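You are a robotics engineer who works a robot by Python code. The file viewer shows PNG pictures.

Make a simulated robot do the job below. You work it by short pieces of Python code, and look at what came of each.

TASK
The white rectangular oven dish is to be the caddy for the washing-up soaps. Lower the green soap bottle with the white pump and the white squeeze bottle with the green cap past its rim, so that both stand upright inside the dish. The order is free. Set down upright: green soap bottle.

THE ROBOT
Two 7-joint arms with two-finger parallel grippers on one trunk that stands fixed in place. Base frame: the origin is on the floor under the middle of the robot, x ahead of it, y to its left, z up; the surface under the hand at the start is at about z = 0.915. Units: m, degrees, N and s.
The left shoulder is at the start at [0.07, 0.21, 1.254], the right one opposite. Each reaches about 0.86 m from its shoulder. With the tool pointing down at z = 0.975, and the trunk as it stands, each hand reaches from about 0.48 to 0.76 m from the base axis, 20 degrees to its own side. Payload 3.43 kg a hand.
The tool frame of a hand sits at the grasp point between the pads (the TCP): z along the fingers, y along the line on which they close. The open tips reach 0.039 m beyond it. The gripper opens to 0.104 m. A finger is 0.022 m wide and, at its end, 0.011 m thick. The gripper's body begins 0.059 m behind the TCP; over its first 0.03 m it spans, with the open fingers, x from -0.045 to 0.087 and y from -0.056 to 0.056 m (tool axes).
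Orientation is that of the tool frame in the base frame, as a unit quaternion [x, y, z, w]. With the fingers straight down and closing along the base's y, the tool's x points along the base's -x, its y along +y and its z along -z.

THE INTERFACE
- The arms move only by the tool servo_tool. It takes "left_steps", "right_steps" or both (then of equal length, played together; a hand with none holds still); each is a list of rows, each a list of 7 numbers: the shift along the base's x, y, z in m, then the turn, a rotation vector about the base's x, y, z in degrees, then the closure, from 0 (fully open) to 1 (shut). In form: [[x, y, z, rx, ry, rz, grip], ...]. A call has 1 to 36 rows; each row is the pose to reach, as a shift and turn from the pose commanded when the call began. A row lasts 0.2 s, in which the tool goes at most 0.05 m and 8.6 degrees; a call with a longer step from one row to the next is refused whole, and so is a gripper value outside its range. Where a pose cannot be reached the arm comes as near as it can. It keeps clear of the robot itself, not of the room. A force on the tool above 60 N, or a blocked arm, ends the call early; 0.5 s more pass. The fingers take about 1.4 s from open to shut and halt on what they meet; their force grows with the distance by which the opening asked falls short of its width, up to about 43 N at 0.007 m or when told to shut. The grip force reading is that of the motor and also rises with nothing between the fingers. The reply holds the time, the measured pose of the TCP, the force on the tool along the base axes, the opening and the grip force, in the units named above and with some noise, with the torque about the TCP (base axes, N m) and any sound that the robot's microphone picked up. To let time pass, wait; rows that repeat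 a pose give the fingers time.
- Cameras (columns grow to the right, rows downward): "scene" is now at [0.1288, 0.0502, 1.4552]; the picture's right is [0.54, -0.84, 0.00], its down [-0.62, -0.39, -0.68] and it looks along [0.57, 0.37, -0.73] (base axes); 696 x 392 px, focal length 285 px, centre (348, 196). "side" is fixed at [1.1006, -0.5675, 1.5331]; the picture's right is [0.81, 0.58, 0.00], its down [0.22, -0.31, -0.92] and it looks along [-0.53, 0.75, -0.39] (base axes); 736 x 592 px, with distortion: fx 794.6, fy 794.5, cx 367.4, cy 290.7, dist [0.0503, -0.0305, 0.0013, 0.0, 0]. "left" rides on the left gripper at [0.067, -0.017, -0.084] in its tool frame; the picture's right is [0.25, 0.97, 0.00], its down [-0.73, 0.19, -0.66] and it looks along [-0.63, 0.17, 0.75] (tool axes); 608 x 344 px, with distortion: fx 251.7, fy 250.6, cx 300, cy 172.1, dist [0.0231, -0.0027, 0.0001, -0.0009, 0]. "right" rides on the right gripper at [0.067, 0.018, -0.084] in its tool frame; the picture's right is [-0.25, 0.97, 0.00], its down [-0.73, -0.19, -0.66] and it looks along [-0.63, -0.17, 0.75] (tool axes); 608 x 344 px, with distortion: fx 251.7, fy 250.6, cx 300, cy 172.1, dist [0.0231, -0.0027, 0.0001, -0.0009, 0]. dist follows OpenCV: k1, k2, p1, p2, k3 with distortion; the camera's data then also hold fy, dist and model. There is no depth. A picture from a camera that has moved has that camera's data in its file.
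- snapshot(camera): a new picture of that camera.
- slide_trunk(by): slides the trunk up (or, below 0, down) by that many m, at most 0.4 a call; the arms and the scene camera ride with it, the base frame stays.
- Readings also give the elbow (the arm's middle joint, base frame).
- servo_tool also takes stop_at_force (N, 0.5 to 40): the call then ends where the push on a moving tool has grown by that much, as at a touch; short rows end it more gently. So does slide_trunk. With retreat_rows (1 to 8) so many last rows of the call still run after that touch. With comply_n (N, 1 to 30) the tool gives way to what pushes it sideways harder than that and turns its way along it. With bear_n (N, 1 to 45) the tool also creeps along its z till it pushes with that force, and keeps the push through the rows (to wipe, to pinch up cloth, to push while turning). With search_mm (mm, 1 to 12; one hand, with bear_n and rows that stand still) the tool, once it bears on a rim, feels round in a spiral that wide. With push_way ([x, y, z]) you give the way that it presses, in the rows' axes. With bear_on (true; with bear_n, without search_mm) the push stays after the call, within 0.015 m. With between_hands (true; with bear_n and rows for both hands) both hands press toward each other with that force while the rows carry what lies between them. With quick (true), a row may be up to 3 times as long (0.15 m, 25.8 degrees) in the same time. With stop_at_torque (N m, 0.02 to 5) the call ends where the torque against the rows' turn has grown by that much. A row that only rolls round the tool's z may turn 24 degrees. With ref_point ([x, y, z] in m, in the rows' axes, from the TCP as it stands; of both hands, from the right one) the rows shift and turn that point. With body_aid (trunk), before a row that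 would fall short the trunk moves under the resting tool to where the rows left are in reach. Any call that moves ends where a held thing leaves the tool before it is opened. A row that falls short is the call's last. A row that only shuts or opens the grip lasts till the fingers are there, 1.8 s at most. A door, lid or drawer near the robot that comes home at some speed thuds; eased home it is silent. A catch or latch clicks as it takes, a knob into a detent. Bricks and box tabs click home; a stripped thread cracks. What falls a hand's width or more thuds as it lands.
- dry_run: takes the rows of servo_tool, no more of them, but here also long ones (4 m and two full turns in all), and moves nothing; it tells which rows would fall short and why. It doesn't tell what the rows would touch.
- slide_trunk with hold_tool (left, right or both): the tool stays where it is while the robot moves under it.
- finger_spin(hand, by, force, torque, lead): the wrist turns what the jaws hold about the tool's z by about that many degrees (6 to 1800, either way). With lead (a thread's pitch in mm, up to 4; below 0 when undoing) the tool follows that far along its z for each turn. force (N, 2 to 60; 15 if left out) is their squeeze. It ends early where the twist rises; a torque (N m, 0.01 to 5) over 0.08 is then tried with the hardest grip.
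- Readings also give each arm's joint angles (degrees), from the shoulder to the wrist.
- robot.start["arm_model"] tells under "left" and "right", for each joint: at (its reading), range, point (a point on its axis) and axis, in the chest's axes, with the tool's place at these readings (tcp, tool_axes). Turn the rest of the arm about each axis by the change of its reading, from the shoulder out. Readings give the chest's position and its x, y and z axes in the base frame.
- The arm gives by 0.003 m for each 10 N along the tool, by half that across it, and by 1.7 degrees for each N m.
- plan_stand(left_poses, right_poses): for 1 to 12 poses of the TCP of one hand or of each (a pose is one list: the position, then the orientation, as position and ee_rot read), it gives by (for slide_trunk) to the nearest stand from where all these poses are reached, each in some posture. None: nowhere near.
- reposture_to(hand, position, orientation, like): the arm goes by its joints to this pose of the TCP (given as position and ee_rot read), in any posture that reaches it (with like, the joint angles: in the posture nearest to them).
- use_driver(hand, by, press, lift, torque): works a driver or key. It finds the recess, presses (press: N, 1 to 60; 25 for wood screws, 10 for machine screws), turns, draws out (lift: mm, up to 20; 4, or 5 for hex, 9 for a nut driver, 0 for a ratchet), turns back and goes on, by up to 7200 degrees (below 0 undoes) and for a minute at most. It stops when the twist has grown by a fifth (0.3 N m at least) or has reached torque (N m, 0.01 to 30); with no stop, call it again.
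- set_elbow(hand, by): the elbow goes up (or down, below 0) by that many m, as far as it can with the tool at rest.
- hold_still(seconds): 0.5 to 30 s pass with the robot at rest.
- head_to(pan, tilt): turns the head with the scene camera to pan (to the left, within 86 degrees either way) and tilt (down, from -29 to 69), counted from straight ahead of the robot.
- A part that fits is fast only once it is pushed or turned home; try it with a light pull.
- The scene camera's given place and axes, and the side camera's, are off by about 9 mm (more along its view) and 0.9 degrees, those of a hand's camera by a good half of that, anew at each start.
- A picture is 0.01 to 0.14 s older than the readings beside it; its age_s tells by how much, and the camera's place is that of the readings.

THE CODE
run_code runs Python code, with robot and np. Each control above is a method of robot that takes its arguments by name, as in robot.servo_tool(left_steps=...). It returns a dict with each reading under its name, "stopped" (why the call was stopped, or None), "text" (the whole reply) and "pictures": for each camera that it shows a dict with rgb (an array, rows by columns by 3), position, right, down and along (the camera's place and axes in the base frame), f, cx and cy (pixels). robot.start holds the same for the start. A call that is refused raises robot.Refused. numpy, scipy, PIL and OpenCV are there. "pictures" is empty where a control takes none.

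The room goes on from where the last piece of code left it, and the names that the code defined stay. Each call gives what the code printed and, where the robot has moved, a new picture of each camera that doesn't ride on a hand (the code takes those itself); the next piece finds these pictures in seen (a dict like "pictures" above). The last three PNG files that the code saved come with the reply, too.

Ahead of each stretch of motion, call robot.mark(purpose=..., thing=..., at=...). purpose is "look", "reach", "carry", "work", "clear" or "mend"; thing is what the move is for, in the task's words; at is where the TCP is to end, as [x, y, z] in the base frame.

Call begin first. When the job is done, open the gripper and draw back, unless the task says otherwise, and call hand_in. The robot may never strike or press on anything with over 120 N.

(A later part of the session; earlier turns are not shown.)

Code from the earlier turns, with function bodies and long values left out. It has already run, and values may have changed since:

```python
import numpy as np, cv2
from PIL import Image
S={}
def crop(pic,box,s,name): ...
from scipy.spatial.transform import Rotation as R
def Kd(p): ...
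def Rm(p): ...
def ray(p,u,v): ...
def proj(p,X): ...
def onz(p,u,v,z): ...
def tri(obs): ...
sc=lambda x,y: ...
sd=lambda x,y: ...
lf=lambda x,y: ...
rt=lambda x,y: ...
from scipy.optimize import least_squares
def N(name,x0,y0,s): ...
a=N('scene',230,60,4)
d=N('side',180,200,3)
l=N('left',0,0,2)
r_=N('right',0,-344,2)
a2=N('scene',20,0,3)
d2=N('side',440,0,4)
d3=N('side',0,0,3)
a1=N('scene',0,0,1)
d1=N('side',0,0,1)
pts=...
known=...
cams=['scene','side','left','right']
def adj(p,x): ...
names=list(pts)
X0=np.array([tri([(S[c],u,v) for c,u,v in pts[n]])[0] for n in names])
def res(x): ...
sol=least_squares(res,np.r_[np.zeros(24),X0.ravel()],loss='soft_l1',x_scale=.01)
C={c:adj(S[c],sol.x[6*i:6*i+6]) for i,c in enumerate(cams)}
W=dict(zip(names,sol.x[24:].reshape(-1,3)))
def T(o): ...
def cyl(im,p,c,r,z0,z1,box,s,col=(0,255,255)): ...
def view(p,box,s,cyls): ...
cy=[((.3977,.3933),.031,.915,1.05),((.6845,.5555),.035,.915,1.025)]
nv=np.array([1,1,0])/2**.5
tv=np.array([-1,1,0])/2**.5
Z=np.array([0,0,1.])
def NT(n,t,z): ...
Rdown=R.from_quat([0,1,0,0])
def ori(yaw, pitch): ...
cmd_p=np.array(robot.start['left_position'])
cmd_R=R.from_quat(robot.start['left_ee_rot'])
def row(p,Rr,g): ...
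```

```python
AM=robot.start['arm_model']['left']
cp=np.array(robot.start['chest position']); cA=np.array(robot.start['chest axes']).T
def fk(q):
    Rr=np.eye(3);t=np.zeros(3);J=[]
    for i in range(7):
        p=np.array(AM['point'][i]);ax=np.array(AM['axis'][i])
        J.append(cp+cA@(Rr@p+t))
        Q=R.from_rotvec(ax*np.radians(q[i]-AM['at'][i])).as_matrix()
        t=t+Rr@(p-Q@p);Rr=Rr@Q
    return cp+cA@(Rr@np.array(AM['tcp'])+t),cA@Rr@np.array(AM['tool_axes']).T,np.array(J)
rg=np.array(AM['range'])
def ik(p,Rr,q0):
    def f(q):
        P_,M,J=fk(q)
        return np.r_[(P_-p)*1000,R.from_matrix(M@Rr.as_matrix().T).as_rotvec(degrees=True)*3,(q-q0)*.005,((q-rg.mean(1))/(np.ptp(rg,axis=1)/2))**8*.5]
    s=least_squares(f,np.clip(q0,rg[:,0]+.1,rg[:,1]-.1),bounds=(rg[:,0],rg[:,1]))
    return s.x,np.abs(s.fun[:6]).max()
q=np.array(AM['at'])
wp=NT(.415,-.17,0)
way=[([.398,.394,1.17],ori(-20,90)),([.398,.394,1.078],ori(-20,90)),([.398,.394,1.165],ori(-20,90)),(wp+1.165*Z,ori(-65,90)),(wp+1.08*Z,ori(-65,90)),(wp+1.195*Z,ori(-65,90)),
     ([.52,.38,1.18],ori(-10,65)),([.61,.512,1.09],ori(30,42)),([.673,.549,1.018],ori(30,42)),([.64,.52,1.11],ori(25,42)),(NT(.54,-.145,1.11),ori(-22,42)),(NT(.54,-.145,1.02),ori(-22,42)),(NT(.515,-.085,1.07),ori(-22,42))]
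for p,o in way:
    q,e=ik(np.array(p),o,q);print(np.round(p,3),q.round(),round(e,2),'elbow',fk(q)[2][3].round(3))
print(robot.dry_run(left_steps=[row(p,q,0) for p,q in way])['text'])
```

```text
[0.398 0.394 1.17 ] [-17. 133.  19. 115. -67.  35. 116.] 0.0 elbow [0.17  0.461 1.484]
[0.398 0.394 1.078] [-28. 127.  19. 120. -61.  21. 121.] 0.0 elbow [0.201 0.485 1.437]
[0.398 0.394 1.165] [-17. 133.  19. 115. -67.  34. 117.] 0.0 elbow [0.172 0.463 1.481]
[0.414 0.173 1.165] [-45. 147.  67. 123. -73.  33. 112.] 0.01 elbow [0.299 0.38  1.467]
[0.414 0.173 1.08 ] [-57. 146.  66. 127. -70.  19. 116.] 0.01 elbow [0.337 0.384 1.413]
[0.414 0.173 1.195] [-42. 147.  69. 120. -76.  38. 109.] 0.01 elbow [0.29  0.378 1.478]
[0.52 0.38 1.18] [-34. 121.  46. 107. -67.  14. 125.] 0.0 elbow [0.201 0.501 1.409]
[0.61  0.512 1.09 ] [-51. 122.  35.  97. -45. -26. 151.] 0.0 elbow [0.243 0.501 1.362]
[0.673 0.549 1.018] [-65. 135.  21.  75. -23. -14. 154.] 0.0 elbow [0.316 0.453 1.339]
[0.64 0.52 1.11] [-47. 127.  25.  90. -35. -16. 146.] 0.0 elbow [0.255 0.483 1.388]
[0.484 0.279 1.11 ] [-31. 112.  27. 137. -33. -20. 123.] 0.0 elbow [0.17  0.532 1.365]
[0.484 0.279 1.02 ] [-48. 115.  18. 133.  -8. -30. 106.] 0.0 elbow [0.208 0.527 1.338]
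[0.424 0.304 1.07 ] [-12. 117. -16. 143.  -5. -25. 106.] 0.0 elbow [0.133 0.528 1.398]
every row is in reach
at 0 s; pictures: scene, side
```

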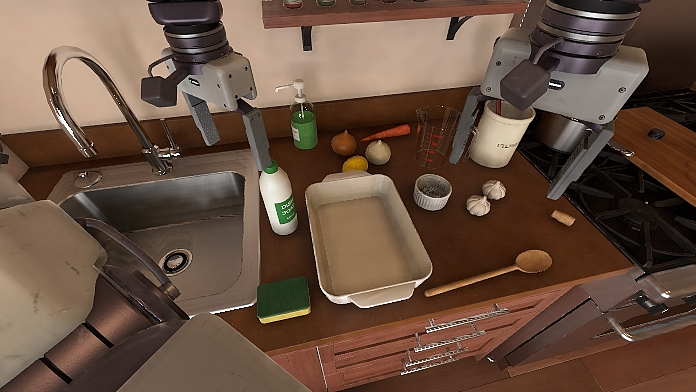

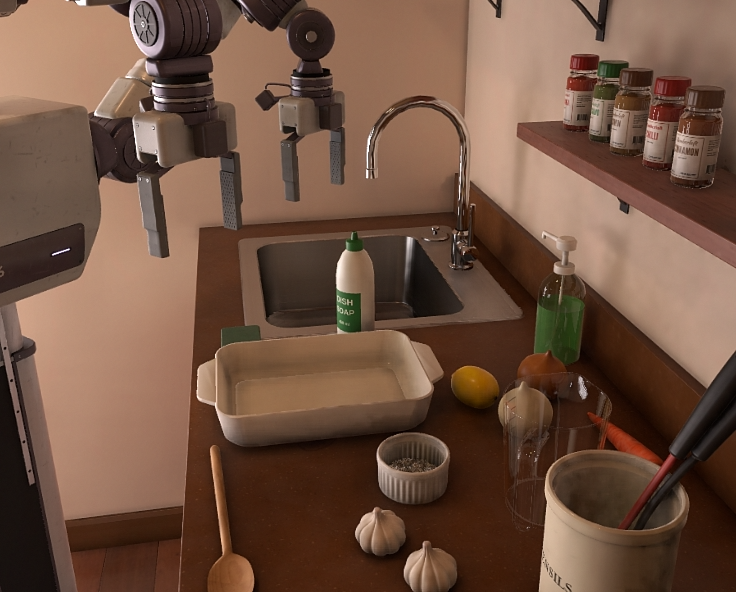

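```python
from scipy.interpolate import PchipInterpolator
st=np.r_[cmd_p,0,90,0]   # x y z yaw pitch grip (commanded)
def path(ways,v=.03,w=6.,nmin=3):
    Wp=np.array([st]+[list(x) for x in ways],float)
    D=np.diff(Wp,axis=0)
    dl=np.maximum(np.maximum(np.linalg.norm(D[:,:3],axis=1)/v,np.linalg.norm(D[:,3:5],axis=1)/w),1e-3)
    s=np.r_[0,np.cumsum(dl)]; f=PchipInterpolator(s,Wp)
    n=max(nmin,int(np.ceil(s[-1]+1.5)))
    vel=np.minimum(1,np.minimum(np.arange(1,n+1)/2.2,np.arange(n,0,-1)/3.))
    return f(np.cumsum(vel)/vel.sum()*s[-1])
def rows(Q): return [row(x[:3],ori(x[3],x[4]),min(1,max(0,x[5]))) for x in Q]
def play(Q,**k):
    global st,cmd_p,cmd_R
    r=robot.servo_tool(left_steps=rows(Q),**k)
    st=np.array(Q[-1],float)
    if r['stopped']: st[:3]=r['left_position']
    cmd_p=st[:3].copy();cmd_R=ori(st[3],st[4])
    print(r['text']);return r
robot.mark(purpose='reach',thing='white squeeze bottle with the green cap',at=[.398,.394,1.078])
Q=path([[.385,.391,1.19,-15,90,0],[.398,.394,1.14,-20,90,0]],v=.025)
print(Q.round(3))
r=play(Q)
def fix(c,p):
    if c=='side': return adj(p,sol.x[6:12])
    if c=='scene': return adj(p,sol.x[0:6])
    return p
def snap(c): return fix(c,robot.snapshot(camera=c)['pictures'][c])
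L1=snap('left');D1=snap('side');A1=snap('scene')
cw=[((.398,.394),.031,.915,1.05),((.398,.394),.014,1.096,1.109),((.398,.394),.004,1.125,1.125)]
Image.fromarray(view(L1,(0,0,608,344),2,cw)).save('a.png')
Image.fromarray(view(D1,(260,100,460,360),4,cw)).save('b.png')
```

```text
[[  0.344   0.383   1.219  -2.998  90.      0.   ]
 [  0.363   0.387   1.21   -8.376  90.      0.   ]
 [  0.379   0.39    1.198 -13.053  90.      0.   ]
 [  0.388   0.392   1.183 -16.214  90.      0.   ]
 [  0.395   0.393   1.164 -18.624  90.      0.   ]
 [  0.398   0.394   1.148 -19.69   90.      0.   ]
 [  0.398   0.394   1.14  -20.     90.      0.   ]]
t: 1.9
left_position: [0.3974, 0.3937, 1.1408]
left_ee_rot: [0.174, 0.985, 0.008, 0.003]
left_force: [-0.4, 0.5, 7.2]
left_ft_torque: [0.4, -0.2, 0.04]
left_grip_width: 0.1036
left_grip_force: 0.0
left_joint angles: [-18.5, 132.2, 17.6, 118.6, -63.7, 30.1, 119.7]
left_elbow: [0.178, 0.469, 1.4766]
right_position: [0.4439, 0.0223, 1.2647]
right_ee_rot: [0.0, 1.0, 0.0, 0.0]
right_force: [0.1, 0.5, 0.3]
right_ft_torque: [0.02, -0.01, -0.01]
right_grip_width: 0.1037
right_grip_force: 0.1
right_joint angles: [137.4, 0.7, -102.5, 85.0, -83.8, 48.1, 171.5]
right_elbow: [0.3154, -0.1841, 1.5103]
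left joints allow a turn about the tool's z of: [290.0, -50.0]
trunk travel left (down, up): [-0.749, 0.191]
chest position: [0.0017, 0.0012, 1.2523]
chest axes: [[1.0, 0.0, -0.002], [0.0, 1.0, -0.0008], [0.002, 0.0008, 1.0]]
head pan, tilt: [32.5, 46.9]
at 2 s; pictures: scene, side, a.png, b.png
```

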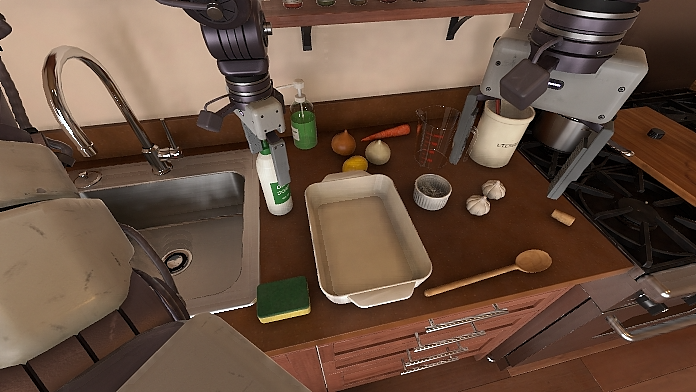

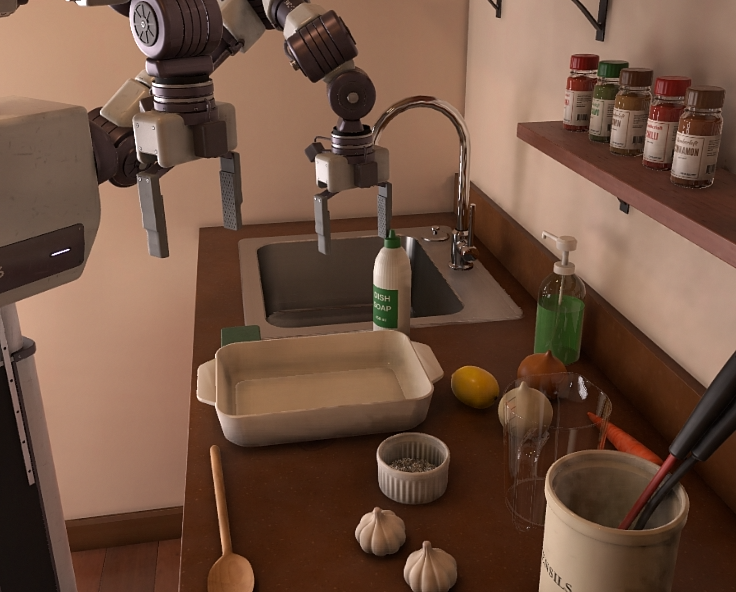

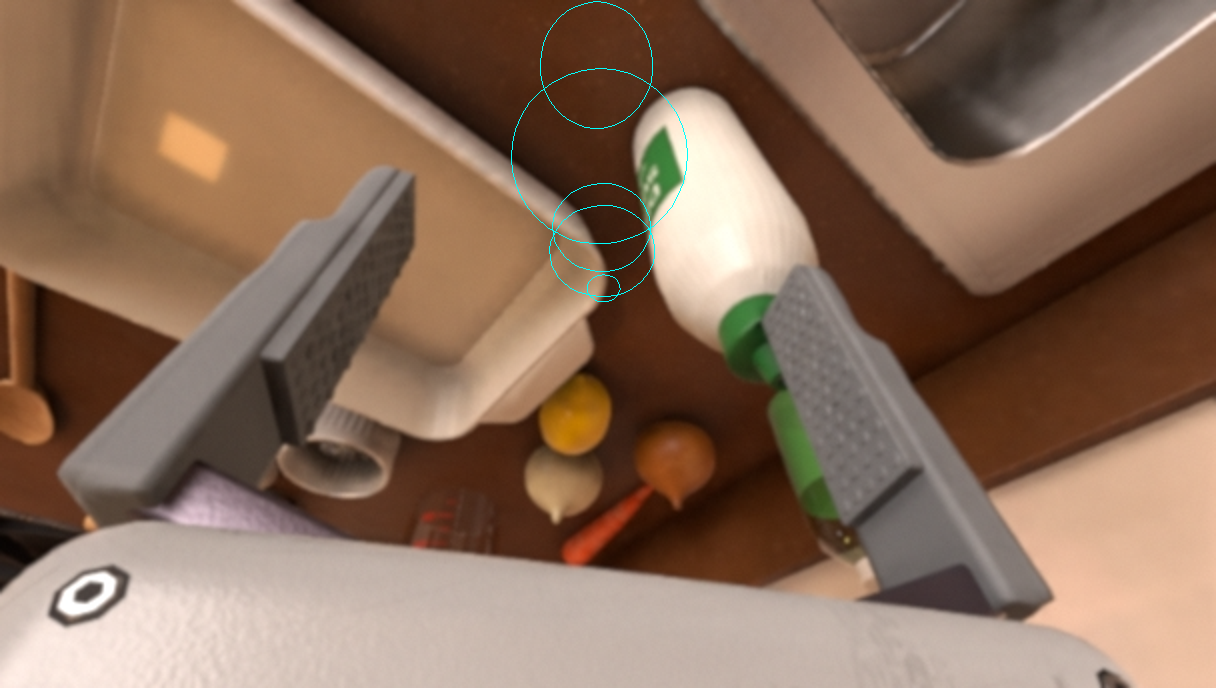

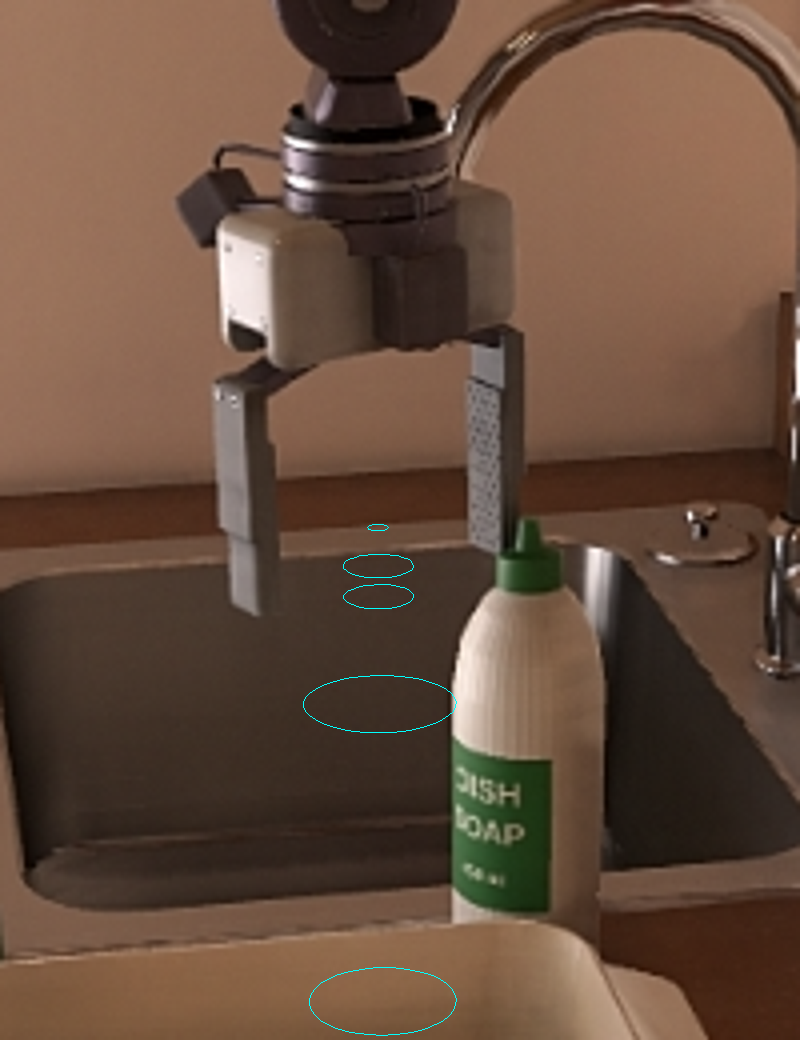

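```python
rr=robot.snapshot(camera='left');print(rr['text'])
L1=rr['pictures']['left'];D1=snap('side');A1=snap('scene')
print('cap',tri([(D1,260+528/4-.5,100+568/4-.5),(L1,757/2-.5,338/2-.5)]))
print('tip on z',onz(D1,260+528/4-.5,100+520/4-.5,1.125))
c=onz(D1,260+528/4-.5,100+520/4-.5,1.125)[:2]
cw=[(c,.031,.915,1.05),(c,.014,1.096,1.109),(c,.004,1.125,1.125)]
Image.fromarray(view(L1,(280,20,480,230),5,cw)).save('a.png')
Image.fromarray(view(D1,(350,180,450,345),7,cw)).save('b.png')
Image.fromarray(view(A1,(225,100,325,230),8,cw)).save('c.png')
```

```text
taken
cap (array([0.4386, 0.4413, 1.1028]), [0.0006, 0.0006])
tip on z [0.44179392 0.43526126 1.125     ]
at 2 s; pictures: a.png, b.png, c.png
```

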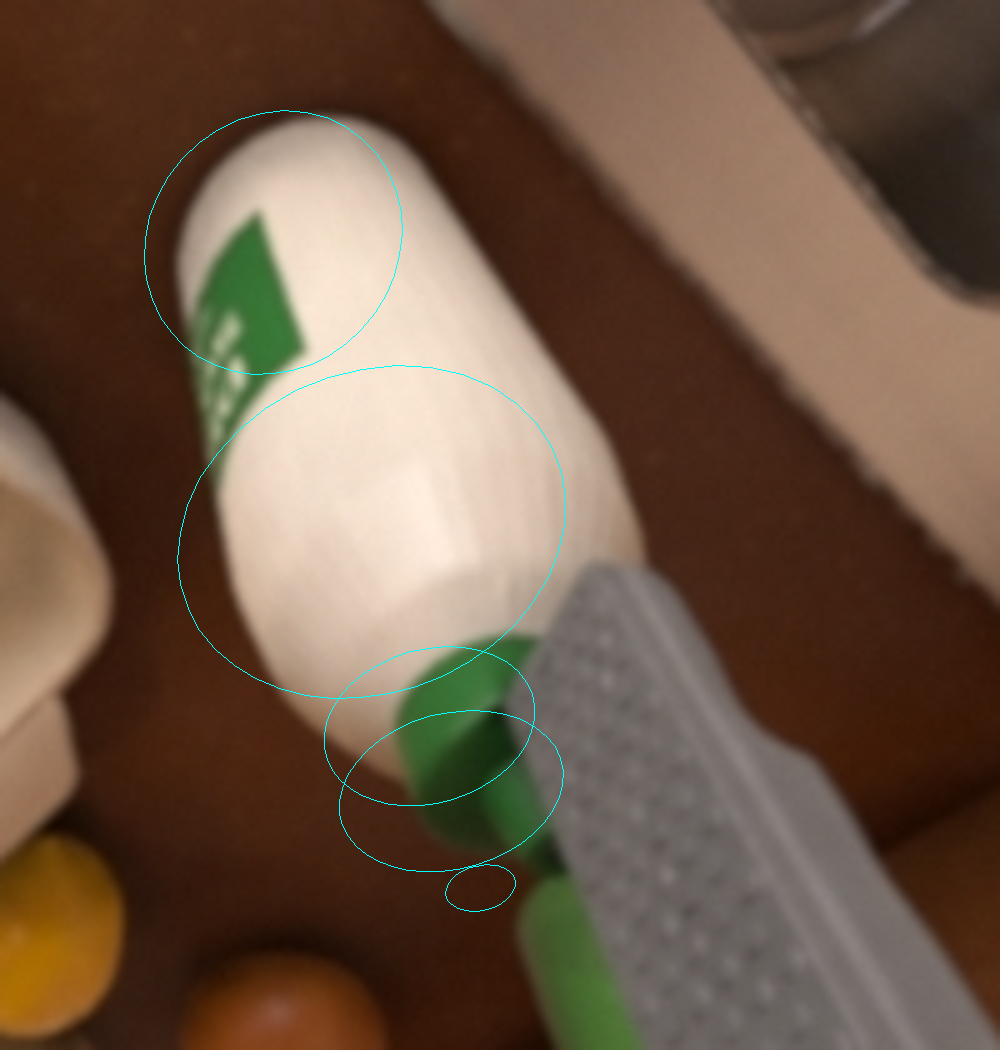

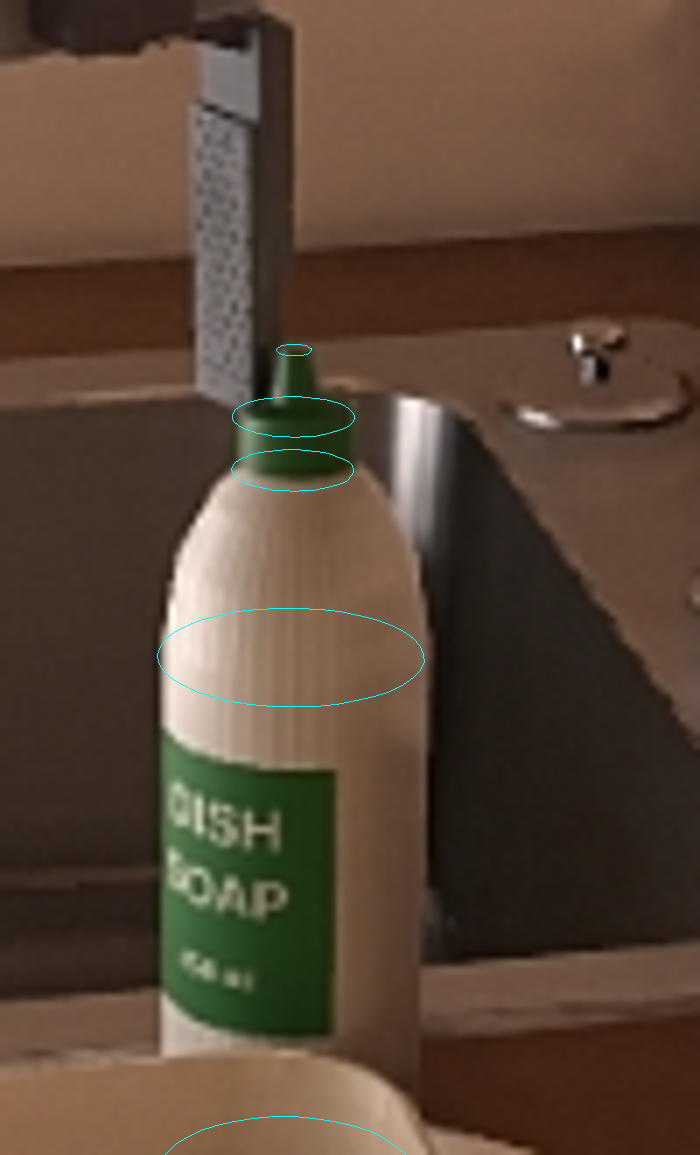

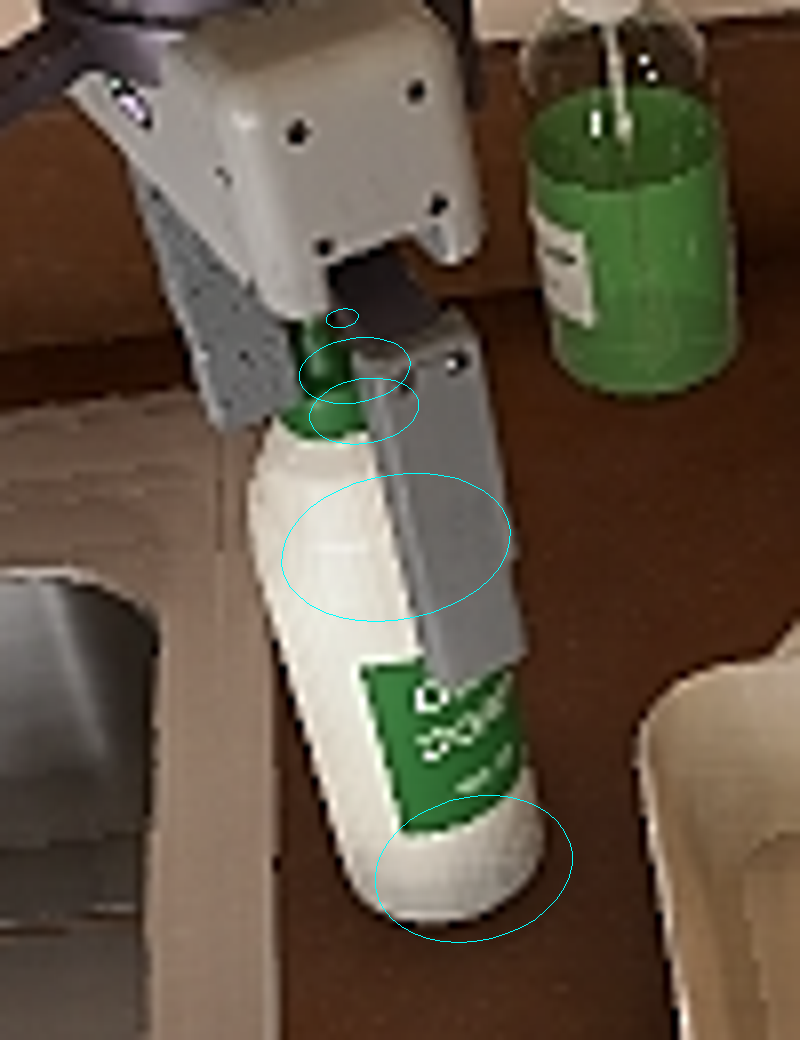

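```python
robot.mark(purpose='mend',thing='white squeeze bottle with the green cap',at=[.4385,.4415,1.145])
Q=path([[.398,.394,1.163,-20,90,0],[.415,.418,1.17,-20,90,0],[.4385,.4415,1.145,-20,90,0]],v=.018)
print(Q.round(3))
r=play(Q)
L2=snap('left');D2=snap('side');A2=snap('scene')
c=(.4385,.4415)
cw=[(c,.031,.92,1.05),(c,.0135,1.095,1.106),(c,.003,1.122,1.122)]
Image.fromarray(view(L2,(150,0,450,260),4,cw)).save('a.png')
Image.fromarray(view(D2,(300,100,480,360),4,cw)).save('b.png')
```

```text
[[  0.398   0.394   1.15  -20.     90.      0.   ]
 [  0.398   0.394   1.163 -20.     90.      0.   ]
 [  0.407   0.407   1.169 -20.     90.      0.   ]
 [  0.419   0.422   1.169 -20.     90.      0.   ]
 [  0.428   0.433   1.161 -20.     90.      0.   ]
 [  0.435   0.439   1.151 -20.     90.      0.   ]
 [  0.438   0.442   1.145 -20.     90.      0.   ]]
t: 4.7
left_position: [0.4365, 0.4392, 1.1469]
left_ee_rot: [0.173, 0.985, -0.002, 0.0]
left_force: [0.5, -0.5, 0.2]
left_ft_torque: [-0.02, -0.01, -0.01]
left_grip_width: 0.104
left_grip_force: 0.1
left_joint angles: [-23.3, 134.3, 14.4, 103.9, -63.3, 34.6, 107.4]
left_elbow: [0.1967, 0.4575, 1.4735]
right_position: [0.4459, 0.0228, 1.2652]
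right_ee_rot: [0.0, 1.0, 0.0, 0.0]
right_force: [0.2, -0.1, 0.3]
right_ft_torque: [0.04, 0.0, -0.02]
right_grip_width: 0.1037
right_grip_force: 0.0
right_joint angles: [137.4, 0.8, -102.4, 85.1, -83.8, 48.1, 171.6]
right_elbow: [0.3178, -0.1827, 1.5103]
left joints allow a turn about the tool's z of: [280.0, -70.0]
trunk travel left (down, up): [-0.749, 0.191]
chest position: [0.0042, 0.0019, 1.2527]
chest axes: [[1.0, 0.0, -0.0035], [0.0, 1.0, -0.0019], [0.0035, 0.0019, 1.0]]
head pan, tilt: [32.5, 46.9]
at 5 s; pictures: scene, side, a.png, b.png
```

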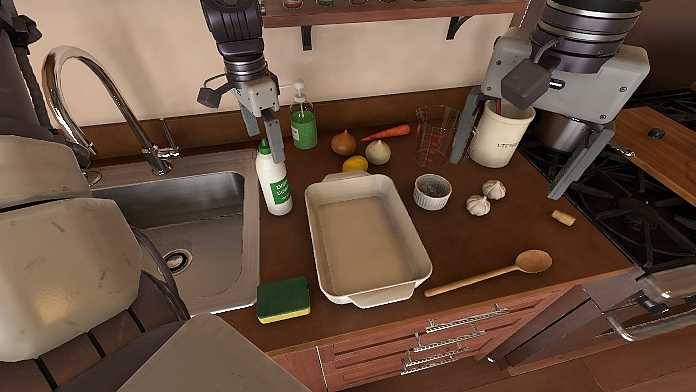

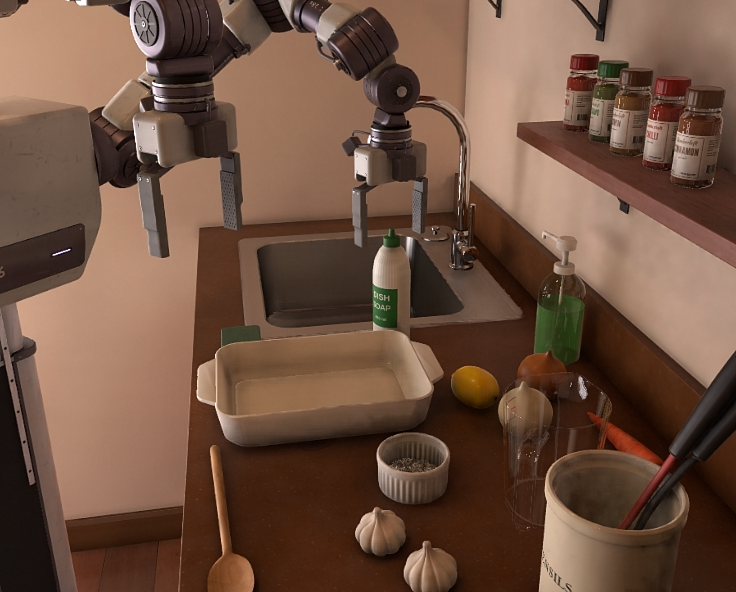

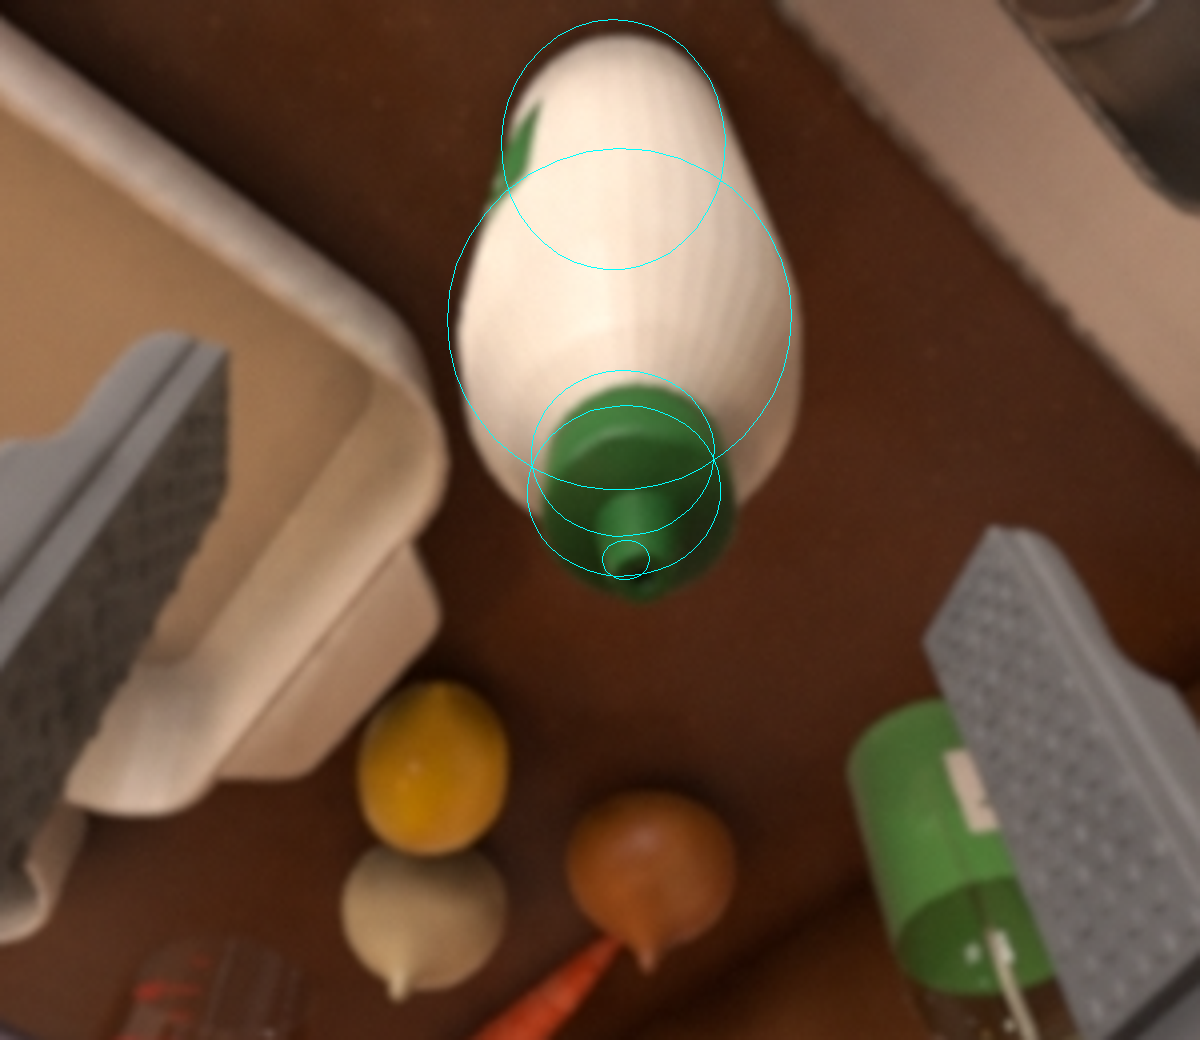

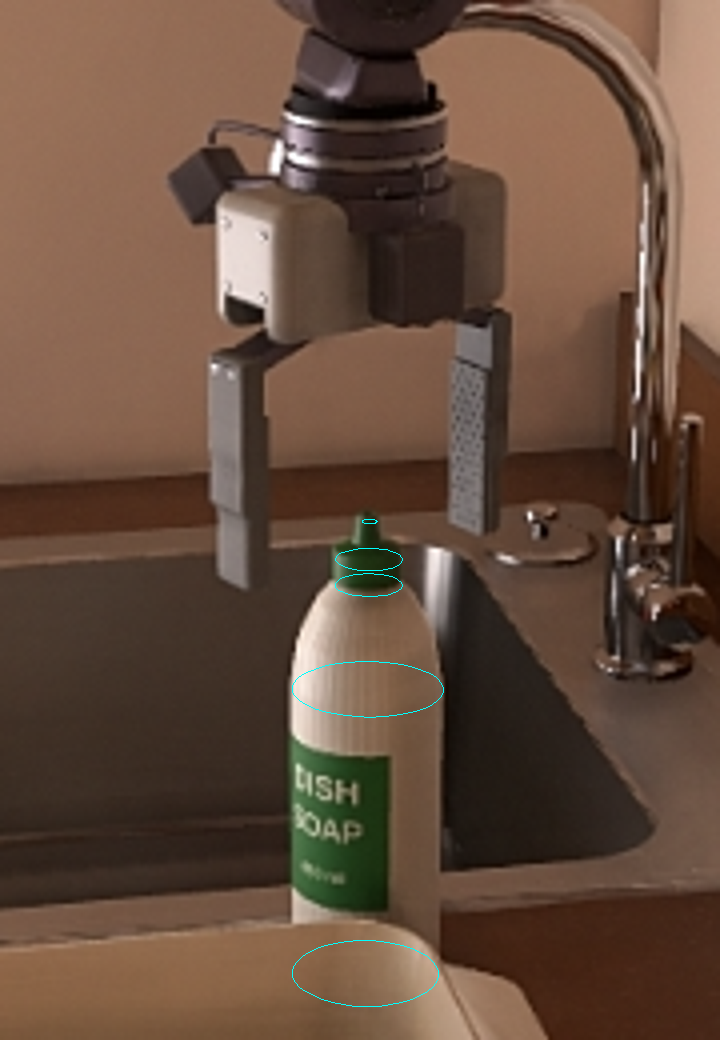

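```python
print(tri([(D2,300+367/4-.5,100+514/4-.5),(L2,150+636/4-.5,574/4-.5)]))
robot.mark(purpose='reach',thing='white squeeze bottle with the green cap',at=[.438,.4425,1.077])
Q=path([[.438,.4425,1.077,-20,90,.1]],v=.02)
Q=np.vstack([Q,np.r_[Q[-1,:5],.45],np.r_[Q[-1,:5],.45]])
r=play(Q)
L3=snap('left');D3=snap('side')
Image.fromarray(view(L3,(0,0,608,344),2,[])).save('a.png')
Image.fromarray(view(D3,(300,130,480,360),4,[])).save('b.png')
```

```text
(array([0.4377, 0.4422, 1.1252]), [0.0009, 0.0009])
t: 7.4
left_position: [0.4367, 0.4418, 1.077]
left_ee_rot: [0.173, 0.985, -0.001, -0.001]
left_force: [-0.8, -0.1, -0.3]
left_mean force: [-0.31, 0.13, 0.1]
left_ft_torque: [-0.01, 0.05, 0.02]
left_grip_width: 0.0564
left_grip_force: 5.0
left_joint angles: [-30.9, 130.3, 14.6, 106.5, -58.0, 25.8, 110.4]
left_elbow: [0.2151, 0.477, 1.441]
right_position: [0.4459, 0.0229, 1.2652]
right_ee_rot: [0.0, 1.0, 0.0, 0.0]
right_force: [0.4, -0.1, -0.6]
right_mean force: [-0.37, 0.13, 0.39]
right_ft_torque: [0.01, -0.02, 0.0]
right_grip_width: 0.1037
right_grip_force: 0.0
right_joint angles: [137.4, 0.8, -102.4, 85.2, -83.8, 48.1, 171.6]
right_elbow: [0.3178, -0.1827, 1.5103]
left joints allow a turn about the tool's z of: [290.0, -60.0]
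trunk travel left (down, up): [-0.749, 0.191]
chest position: [0.0043, 0.0022, 1.2527]
chest axes: [[1.0, 0.0, -0.0036], [0.0, 1.0, -0.0022], [0.0036, 0.0022, 1.0]]
head pan, tilt: [32.5, 46.9]
at 8 s; pictures: scene, side, a.png, b.png
```

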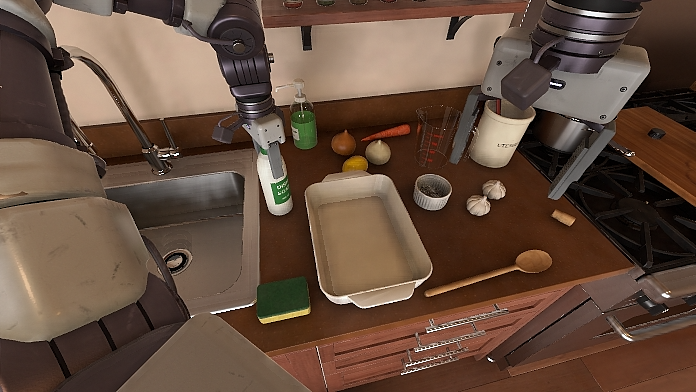

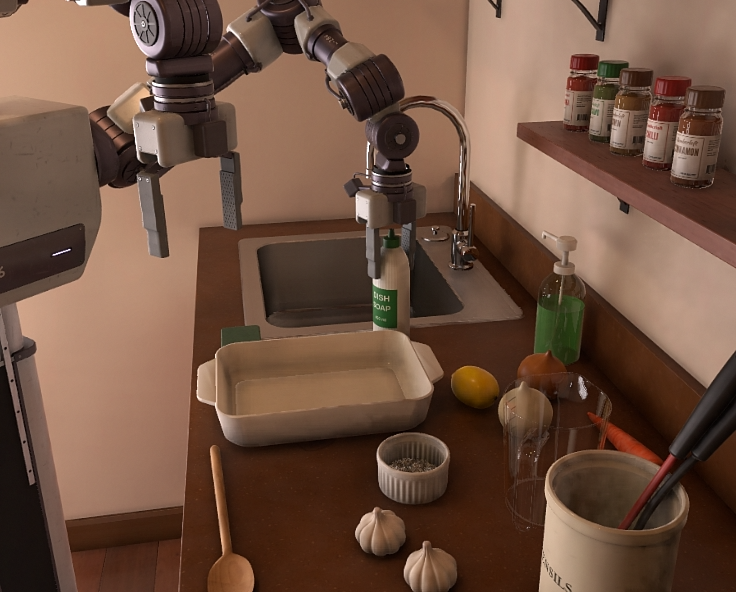

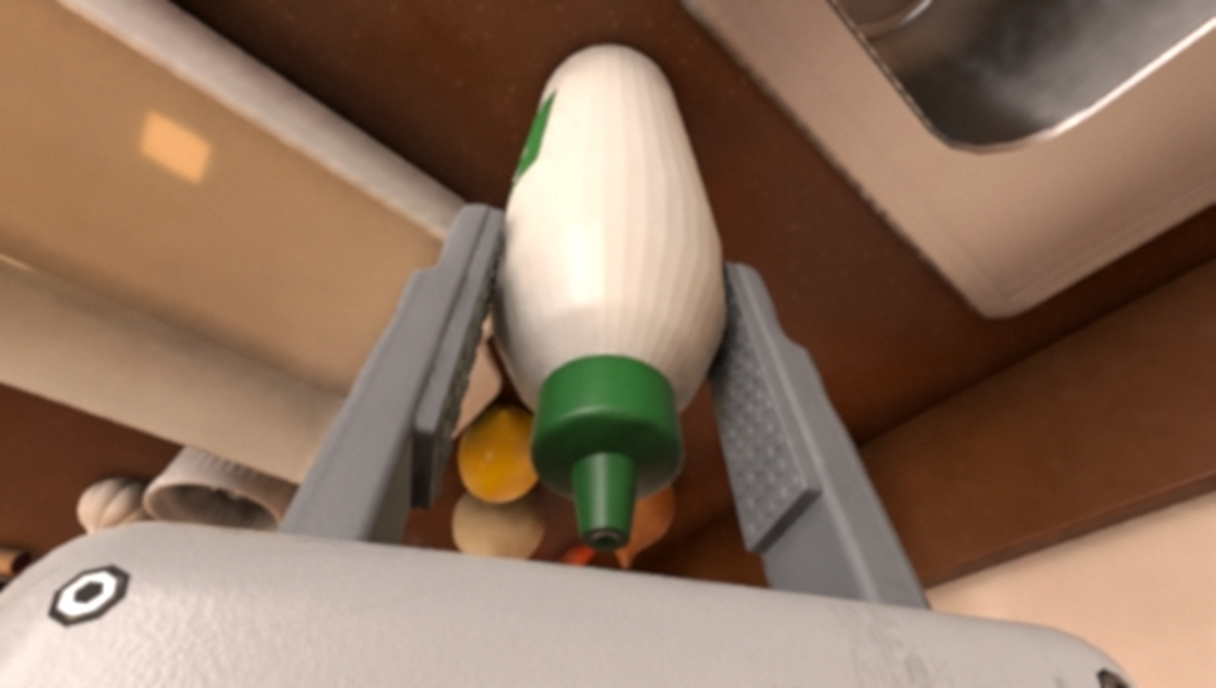

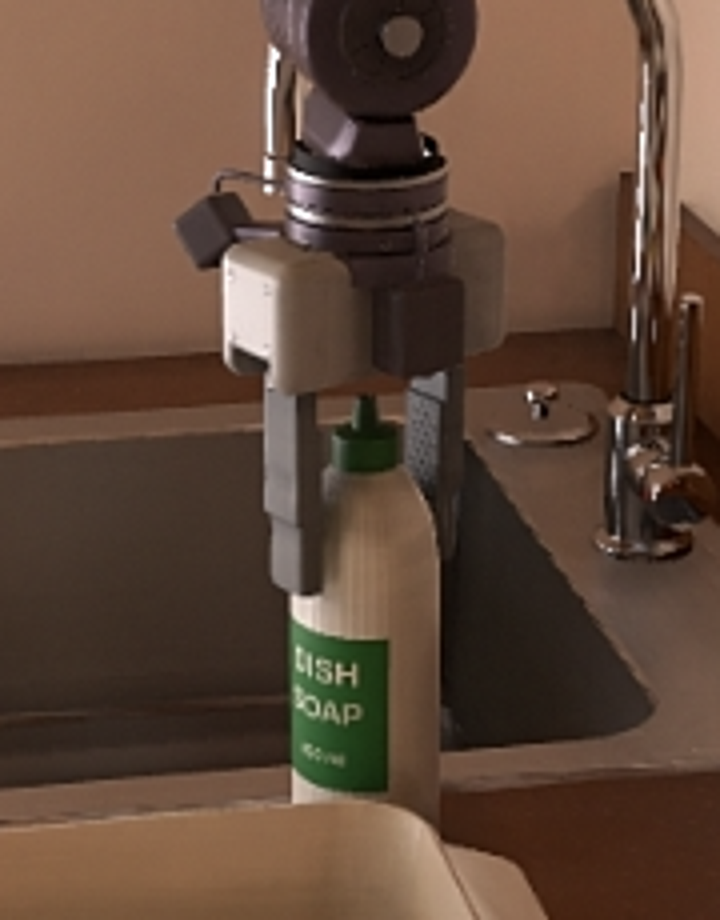

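```python
r=play(np.array([np.r_[st[:5],.488]]*2))
if r['left_grip_force']>14:
    robot.mark(purpose='carry',thing='white squeeze bottle with the green cap',at=[.414,.173,1.083])
    g=.488
    Q=path([[.438,.44,1.13,-21,90,g],[.434,.40,1.168,-28,90,g],[.421,.27,1.165,-50,90,g],[.415,.19,1.138,-63,90,g],[.414,.173,1.102,-65,90,g]],v=.028)
    t=robot.dry_run(left_steps=rows(Q))['text'];print(t,len(Q))
    if t.startswith('every row'):
        r=play(Q)
L4=snap('left');D4=snap('side')
Image.fromarray(view(L4,(0,0,608,344),2,[])).save('a.png')
Image.fromarray(view(D4,(120,100,460,460),3,[])).save('b.png')
```

```text
t: 8.4
left_position: [0.4364, 0.442, 1.0771]
left_ee_rot: [0.173, 0.985, -0.002, -0.001]
left_force: [-0.8, 0.5, 1.2]
left_mean force: [0.01, 0.05, 0.2]
left_ft_torque: [-0.02, -0.03, 0.01]
left_grip_width: 0.0545
left_grip_force: 8.7
left_joint angles: [-30.8, 130.3, 14.5, 106.5, -58.0, 25.9, 110.3]
left_elbow: [0.2166, 0.4772, 1.4413]
right_position: [0.4459, 0.0229, 1.2652]
right_ee_rot: [0.0, 1.0, 0.0, 0.0]
right_force: [-0.4, 0.2, -0.4]
right_mean force: [-0.13, -0.2, -0.02]
right_ft_torque: [-0.02, -0.02, 0.0]
right_grip_width: 0.1037
right_grip_force: 0.1
right_joint angles: [137.5, 0.9, -102.3, 85.2, -83.8, 48.1, 171.6]
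right_elbow: [0.3178, -0.1827, 1.5103]
left joints allow a turn about the tool's z of: [290.0, -60.0]
trunk travel left (down, up): [-0.749, 0.191]
chest position: [0.0044, 0.0023, 1.2526]
chest axes: [[1.0, 0.0, -0.0037], [0.0, 1.0, -0.0023], [0.0037, 0.0023, 1.0]]
head pan, tilt: [32.5, 46.9]
at 8 s; pictures: scene, side, a.png, b.png
```

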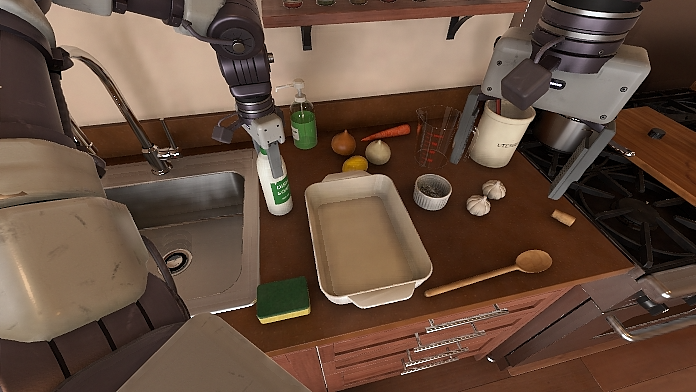

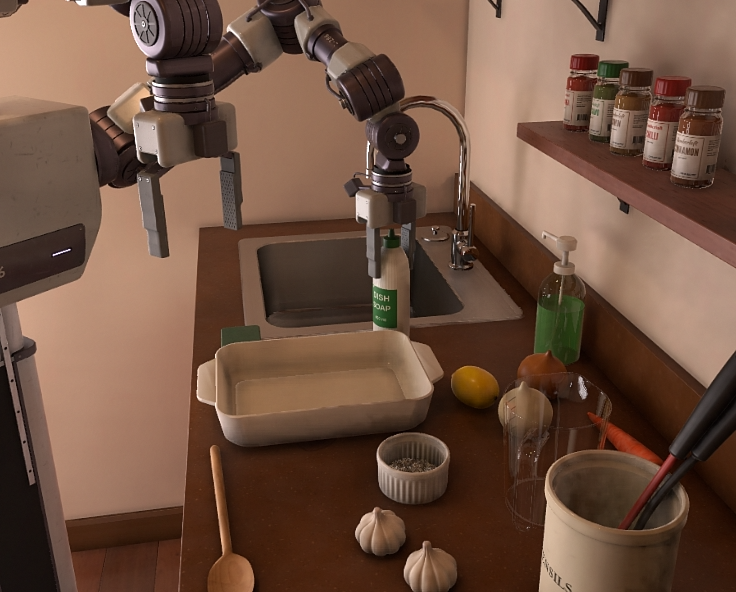

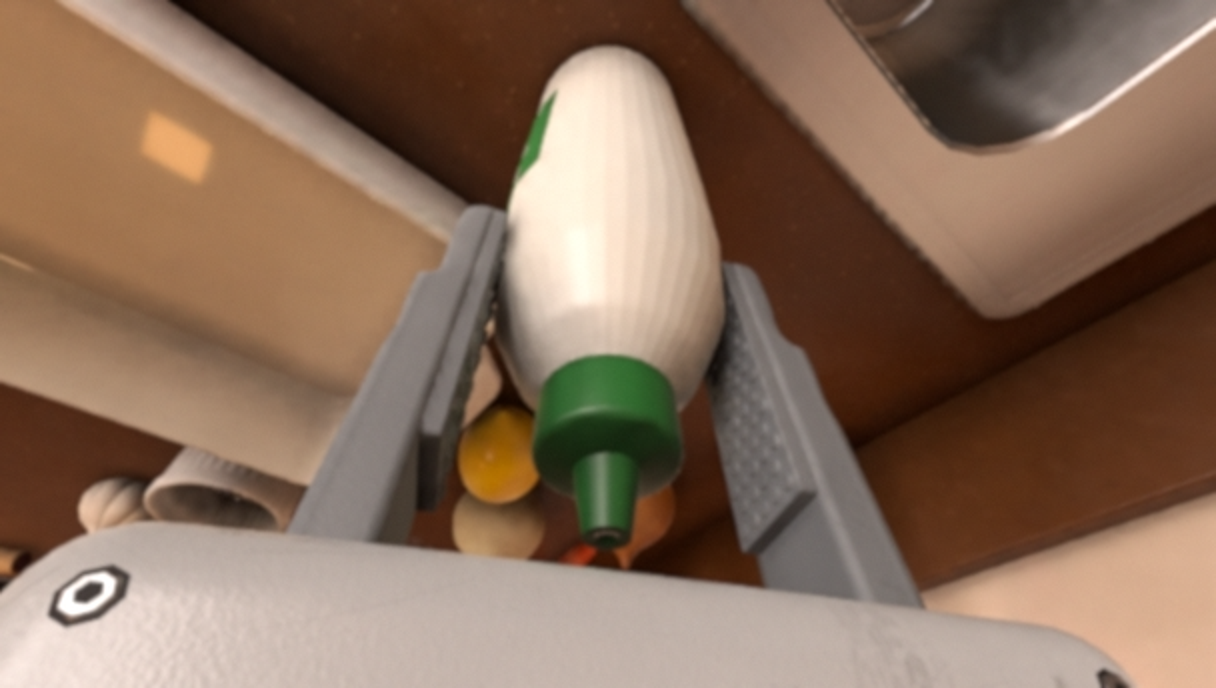

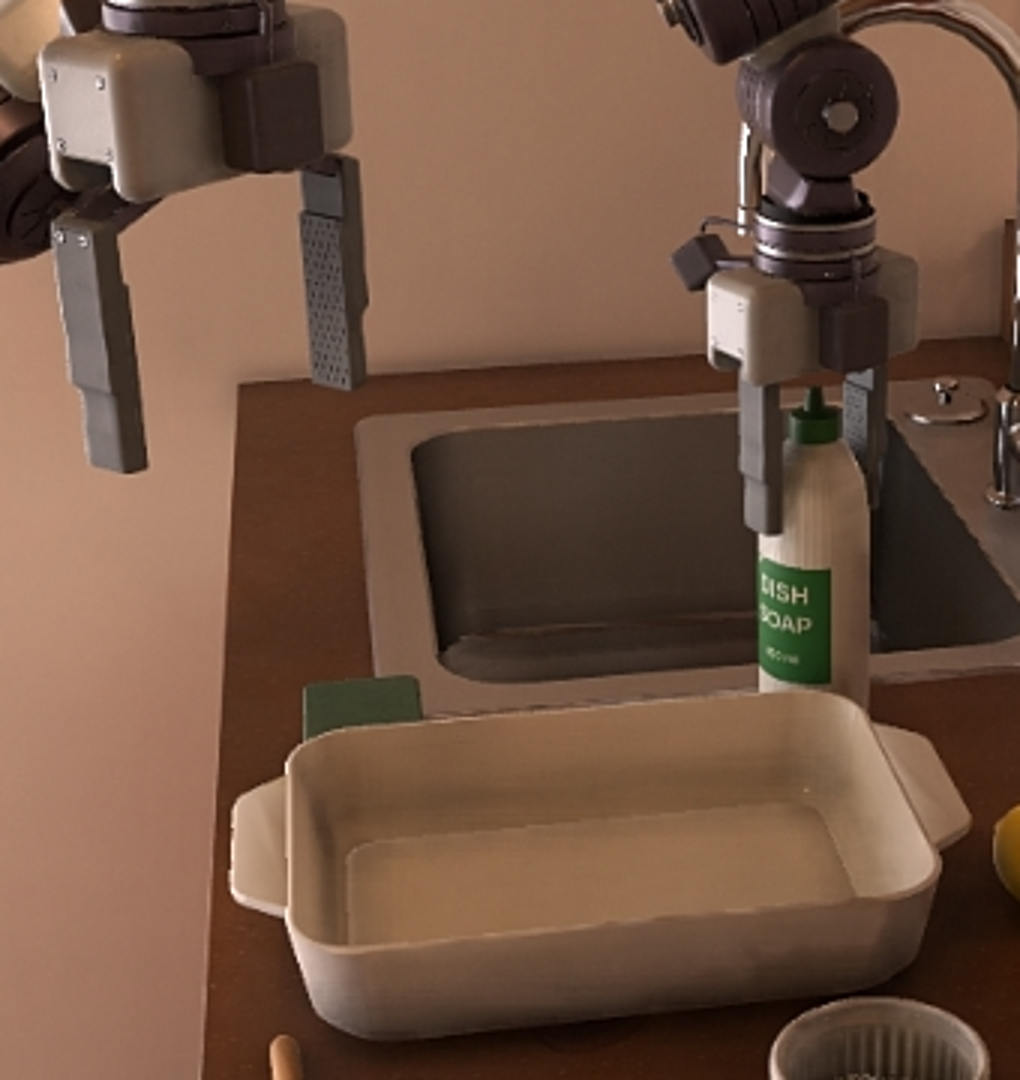

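```python
def capc(p):
    im=p['rgb'].astype(int)[150:290,250:360]
    m=(im[...,1]>im[...,0]+12)&(im[...,1]>im[...,2]+12)
    y,x=np.nonzero(m);return np.array([x.mean(),y.mean(),m.sum()**.5])
robot.mark(purpose='carry',thing='white squeeze bottle with the green cap',at=[.414,.173,1.083])
g=.488
r=play(path([[.438,.4425,1.107,-20,90,g]],v=.018))
L5=snap('left');print(capc(L4),capc(L5))
if np.abs(capc(L4)-capc(L5)).max()<2 and -5.5<r['left_force'][2]:
    Q=path([[.438,.437,1.14,-22,90,g],[.434,.40,1.168,-28,90,g],[.421,.27,1.165,-50,90,g],[.415,.19,1.138,-63,90,g],[.414,.173,1.102,-65,90,g]],v=.026)
    t=robot.dry_run(left_steps=rows(Q))['text'];print(t,len(Q))
    if t.startswith('every row'):
        r=play(Q)
L6=snap('left');D6=snap('side');print(capc(L6))
Image.fromarray(view(L6,(0,0,608,344),2,[])).save('a.png')
Image.fromarray(view(D6,(120,100,460,460),3,[])).save('b.png')
```

```text
t: 9.7
left_position: [0.4366, 0.4416, 1.1076]
left_ee_rot: [0.173, 0.985, -0.002, -0.001]
left_force: [0.5, -0.4, -4.8]
left_ft_torque: [-0.01, -0.01, -0.02]
left_grip_width: 0.0545
left_grip_force: 9.2
left_joint angles: [-27.2, 131.8, 14.3, 105.5, -60.5, 29.8, 109.0]
left_elbow: [0.2066, 0.4683, 1.4565]
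right_position: [0.4462, 0.0232, 1.2652]
right_ee_rot: [0.0, 1.0, 0.0, 0.0]
right_force: [-1.2, -0.4, -0.4]
right_ft_torque: [-0.02, -0.01, 0.02]
right_grip_width: 0.1037
right_grip_force: 0.1
right_joint angles: [137.5, 0.9, -102.3, 85.2, -83.8, 48.1, 171.6]
right_elbow: [0.3178, -0.1827, 1.5103]
left joints allow a turn about the tool's z of: [290.0, -60.0]
trunk travel left (down, up): [-0.749, 0.191]
chest position: [0.0047, 0.0042, 1.2537]
chest axes: [[1.0, 0.0, -0.0039], [0.0, 1.0, -0.0025], [0.0039, 0.0025, 1.0]]
head pan, tilt: [32.5, 46.9]
[52.2620897  64.29792032 63.17436189] [51.45343268 64.31772219 61.3025285 ]
every row is in reach 15
t: 13.4
left_position: [0.4126, 0.1705, 1.103]
left_ee_rot: [0.538, 0.843, -0.001, 0.0]
left_force: [-0.5, -0.1, -4.6]
left_ft_torque: [0.0, -0.01, 0.04]
left_grip_width: 0.0545
left_grip_force: 8.7
left_joint angles: [-52.9, 146.5, 66.8, 127.5, -70.1, 23.0, 116.8]
left_elbow: [0.3274, 0.3799, 1.4313]
right_position: [0.4458, 0.0225, 1.2653]
right_ee_rot: [0.0, 1.0, 0.0, 0.0]
right_force: [-0.2, 0.2, 0.4]
right_ft_torque: [0.04, 0.01, -0.01]
right_grip_width: 0.1037
right_grip_force: 0.0
right_joint angles: [137.5, 0.7, -102.3, 85.1, -83.8, 48.1, 171.7]
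right_elbow: [0.3141, -0.1833, 1.5112]
left joints allow a turn about the tool's z of: [280.0, -50.0]
trunk travel left (down, up): [-0.749, 0.191]
chest position: [0.0059, 0.0014, 1.2517]
chest axes: [[1.0, 0.0, -0.004], [0.0, 1.0, -0.001], [0.004, 0.001, 1.0]]
head pan, tilt: [32.5, 46.9]
[51.28293651 57.24047619 50.19960159]
at 13 s; pictures: scene, side, a.png, b.png
```

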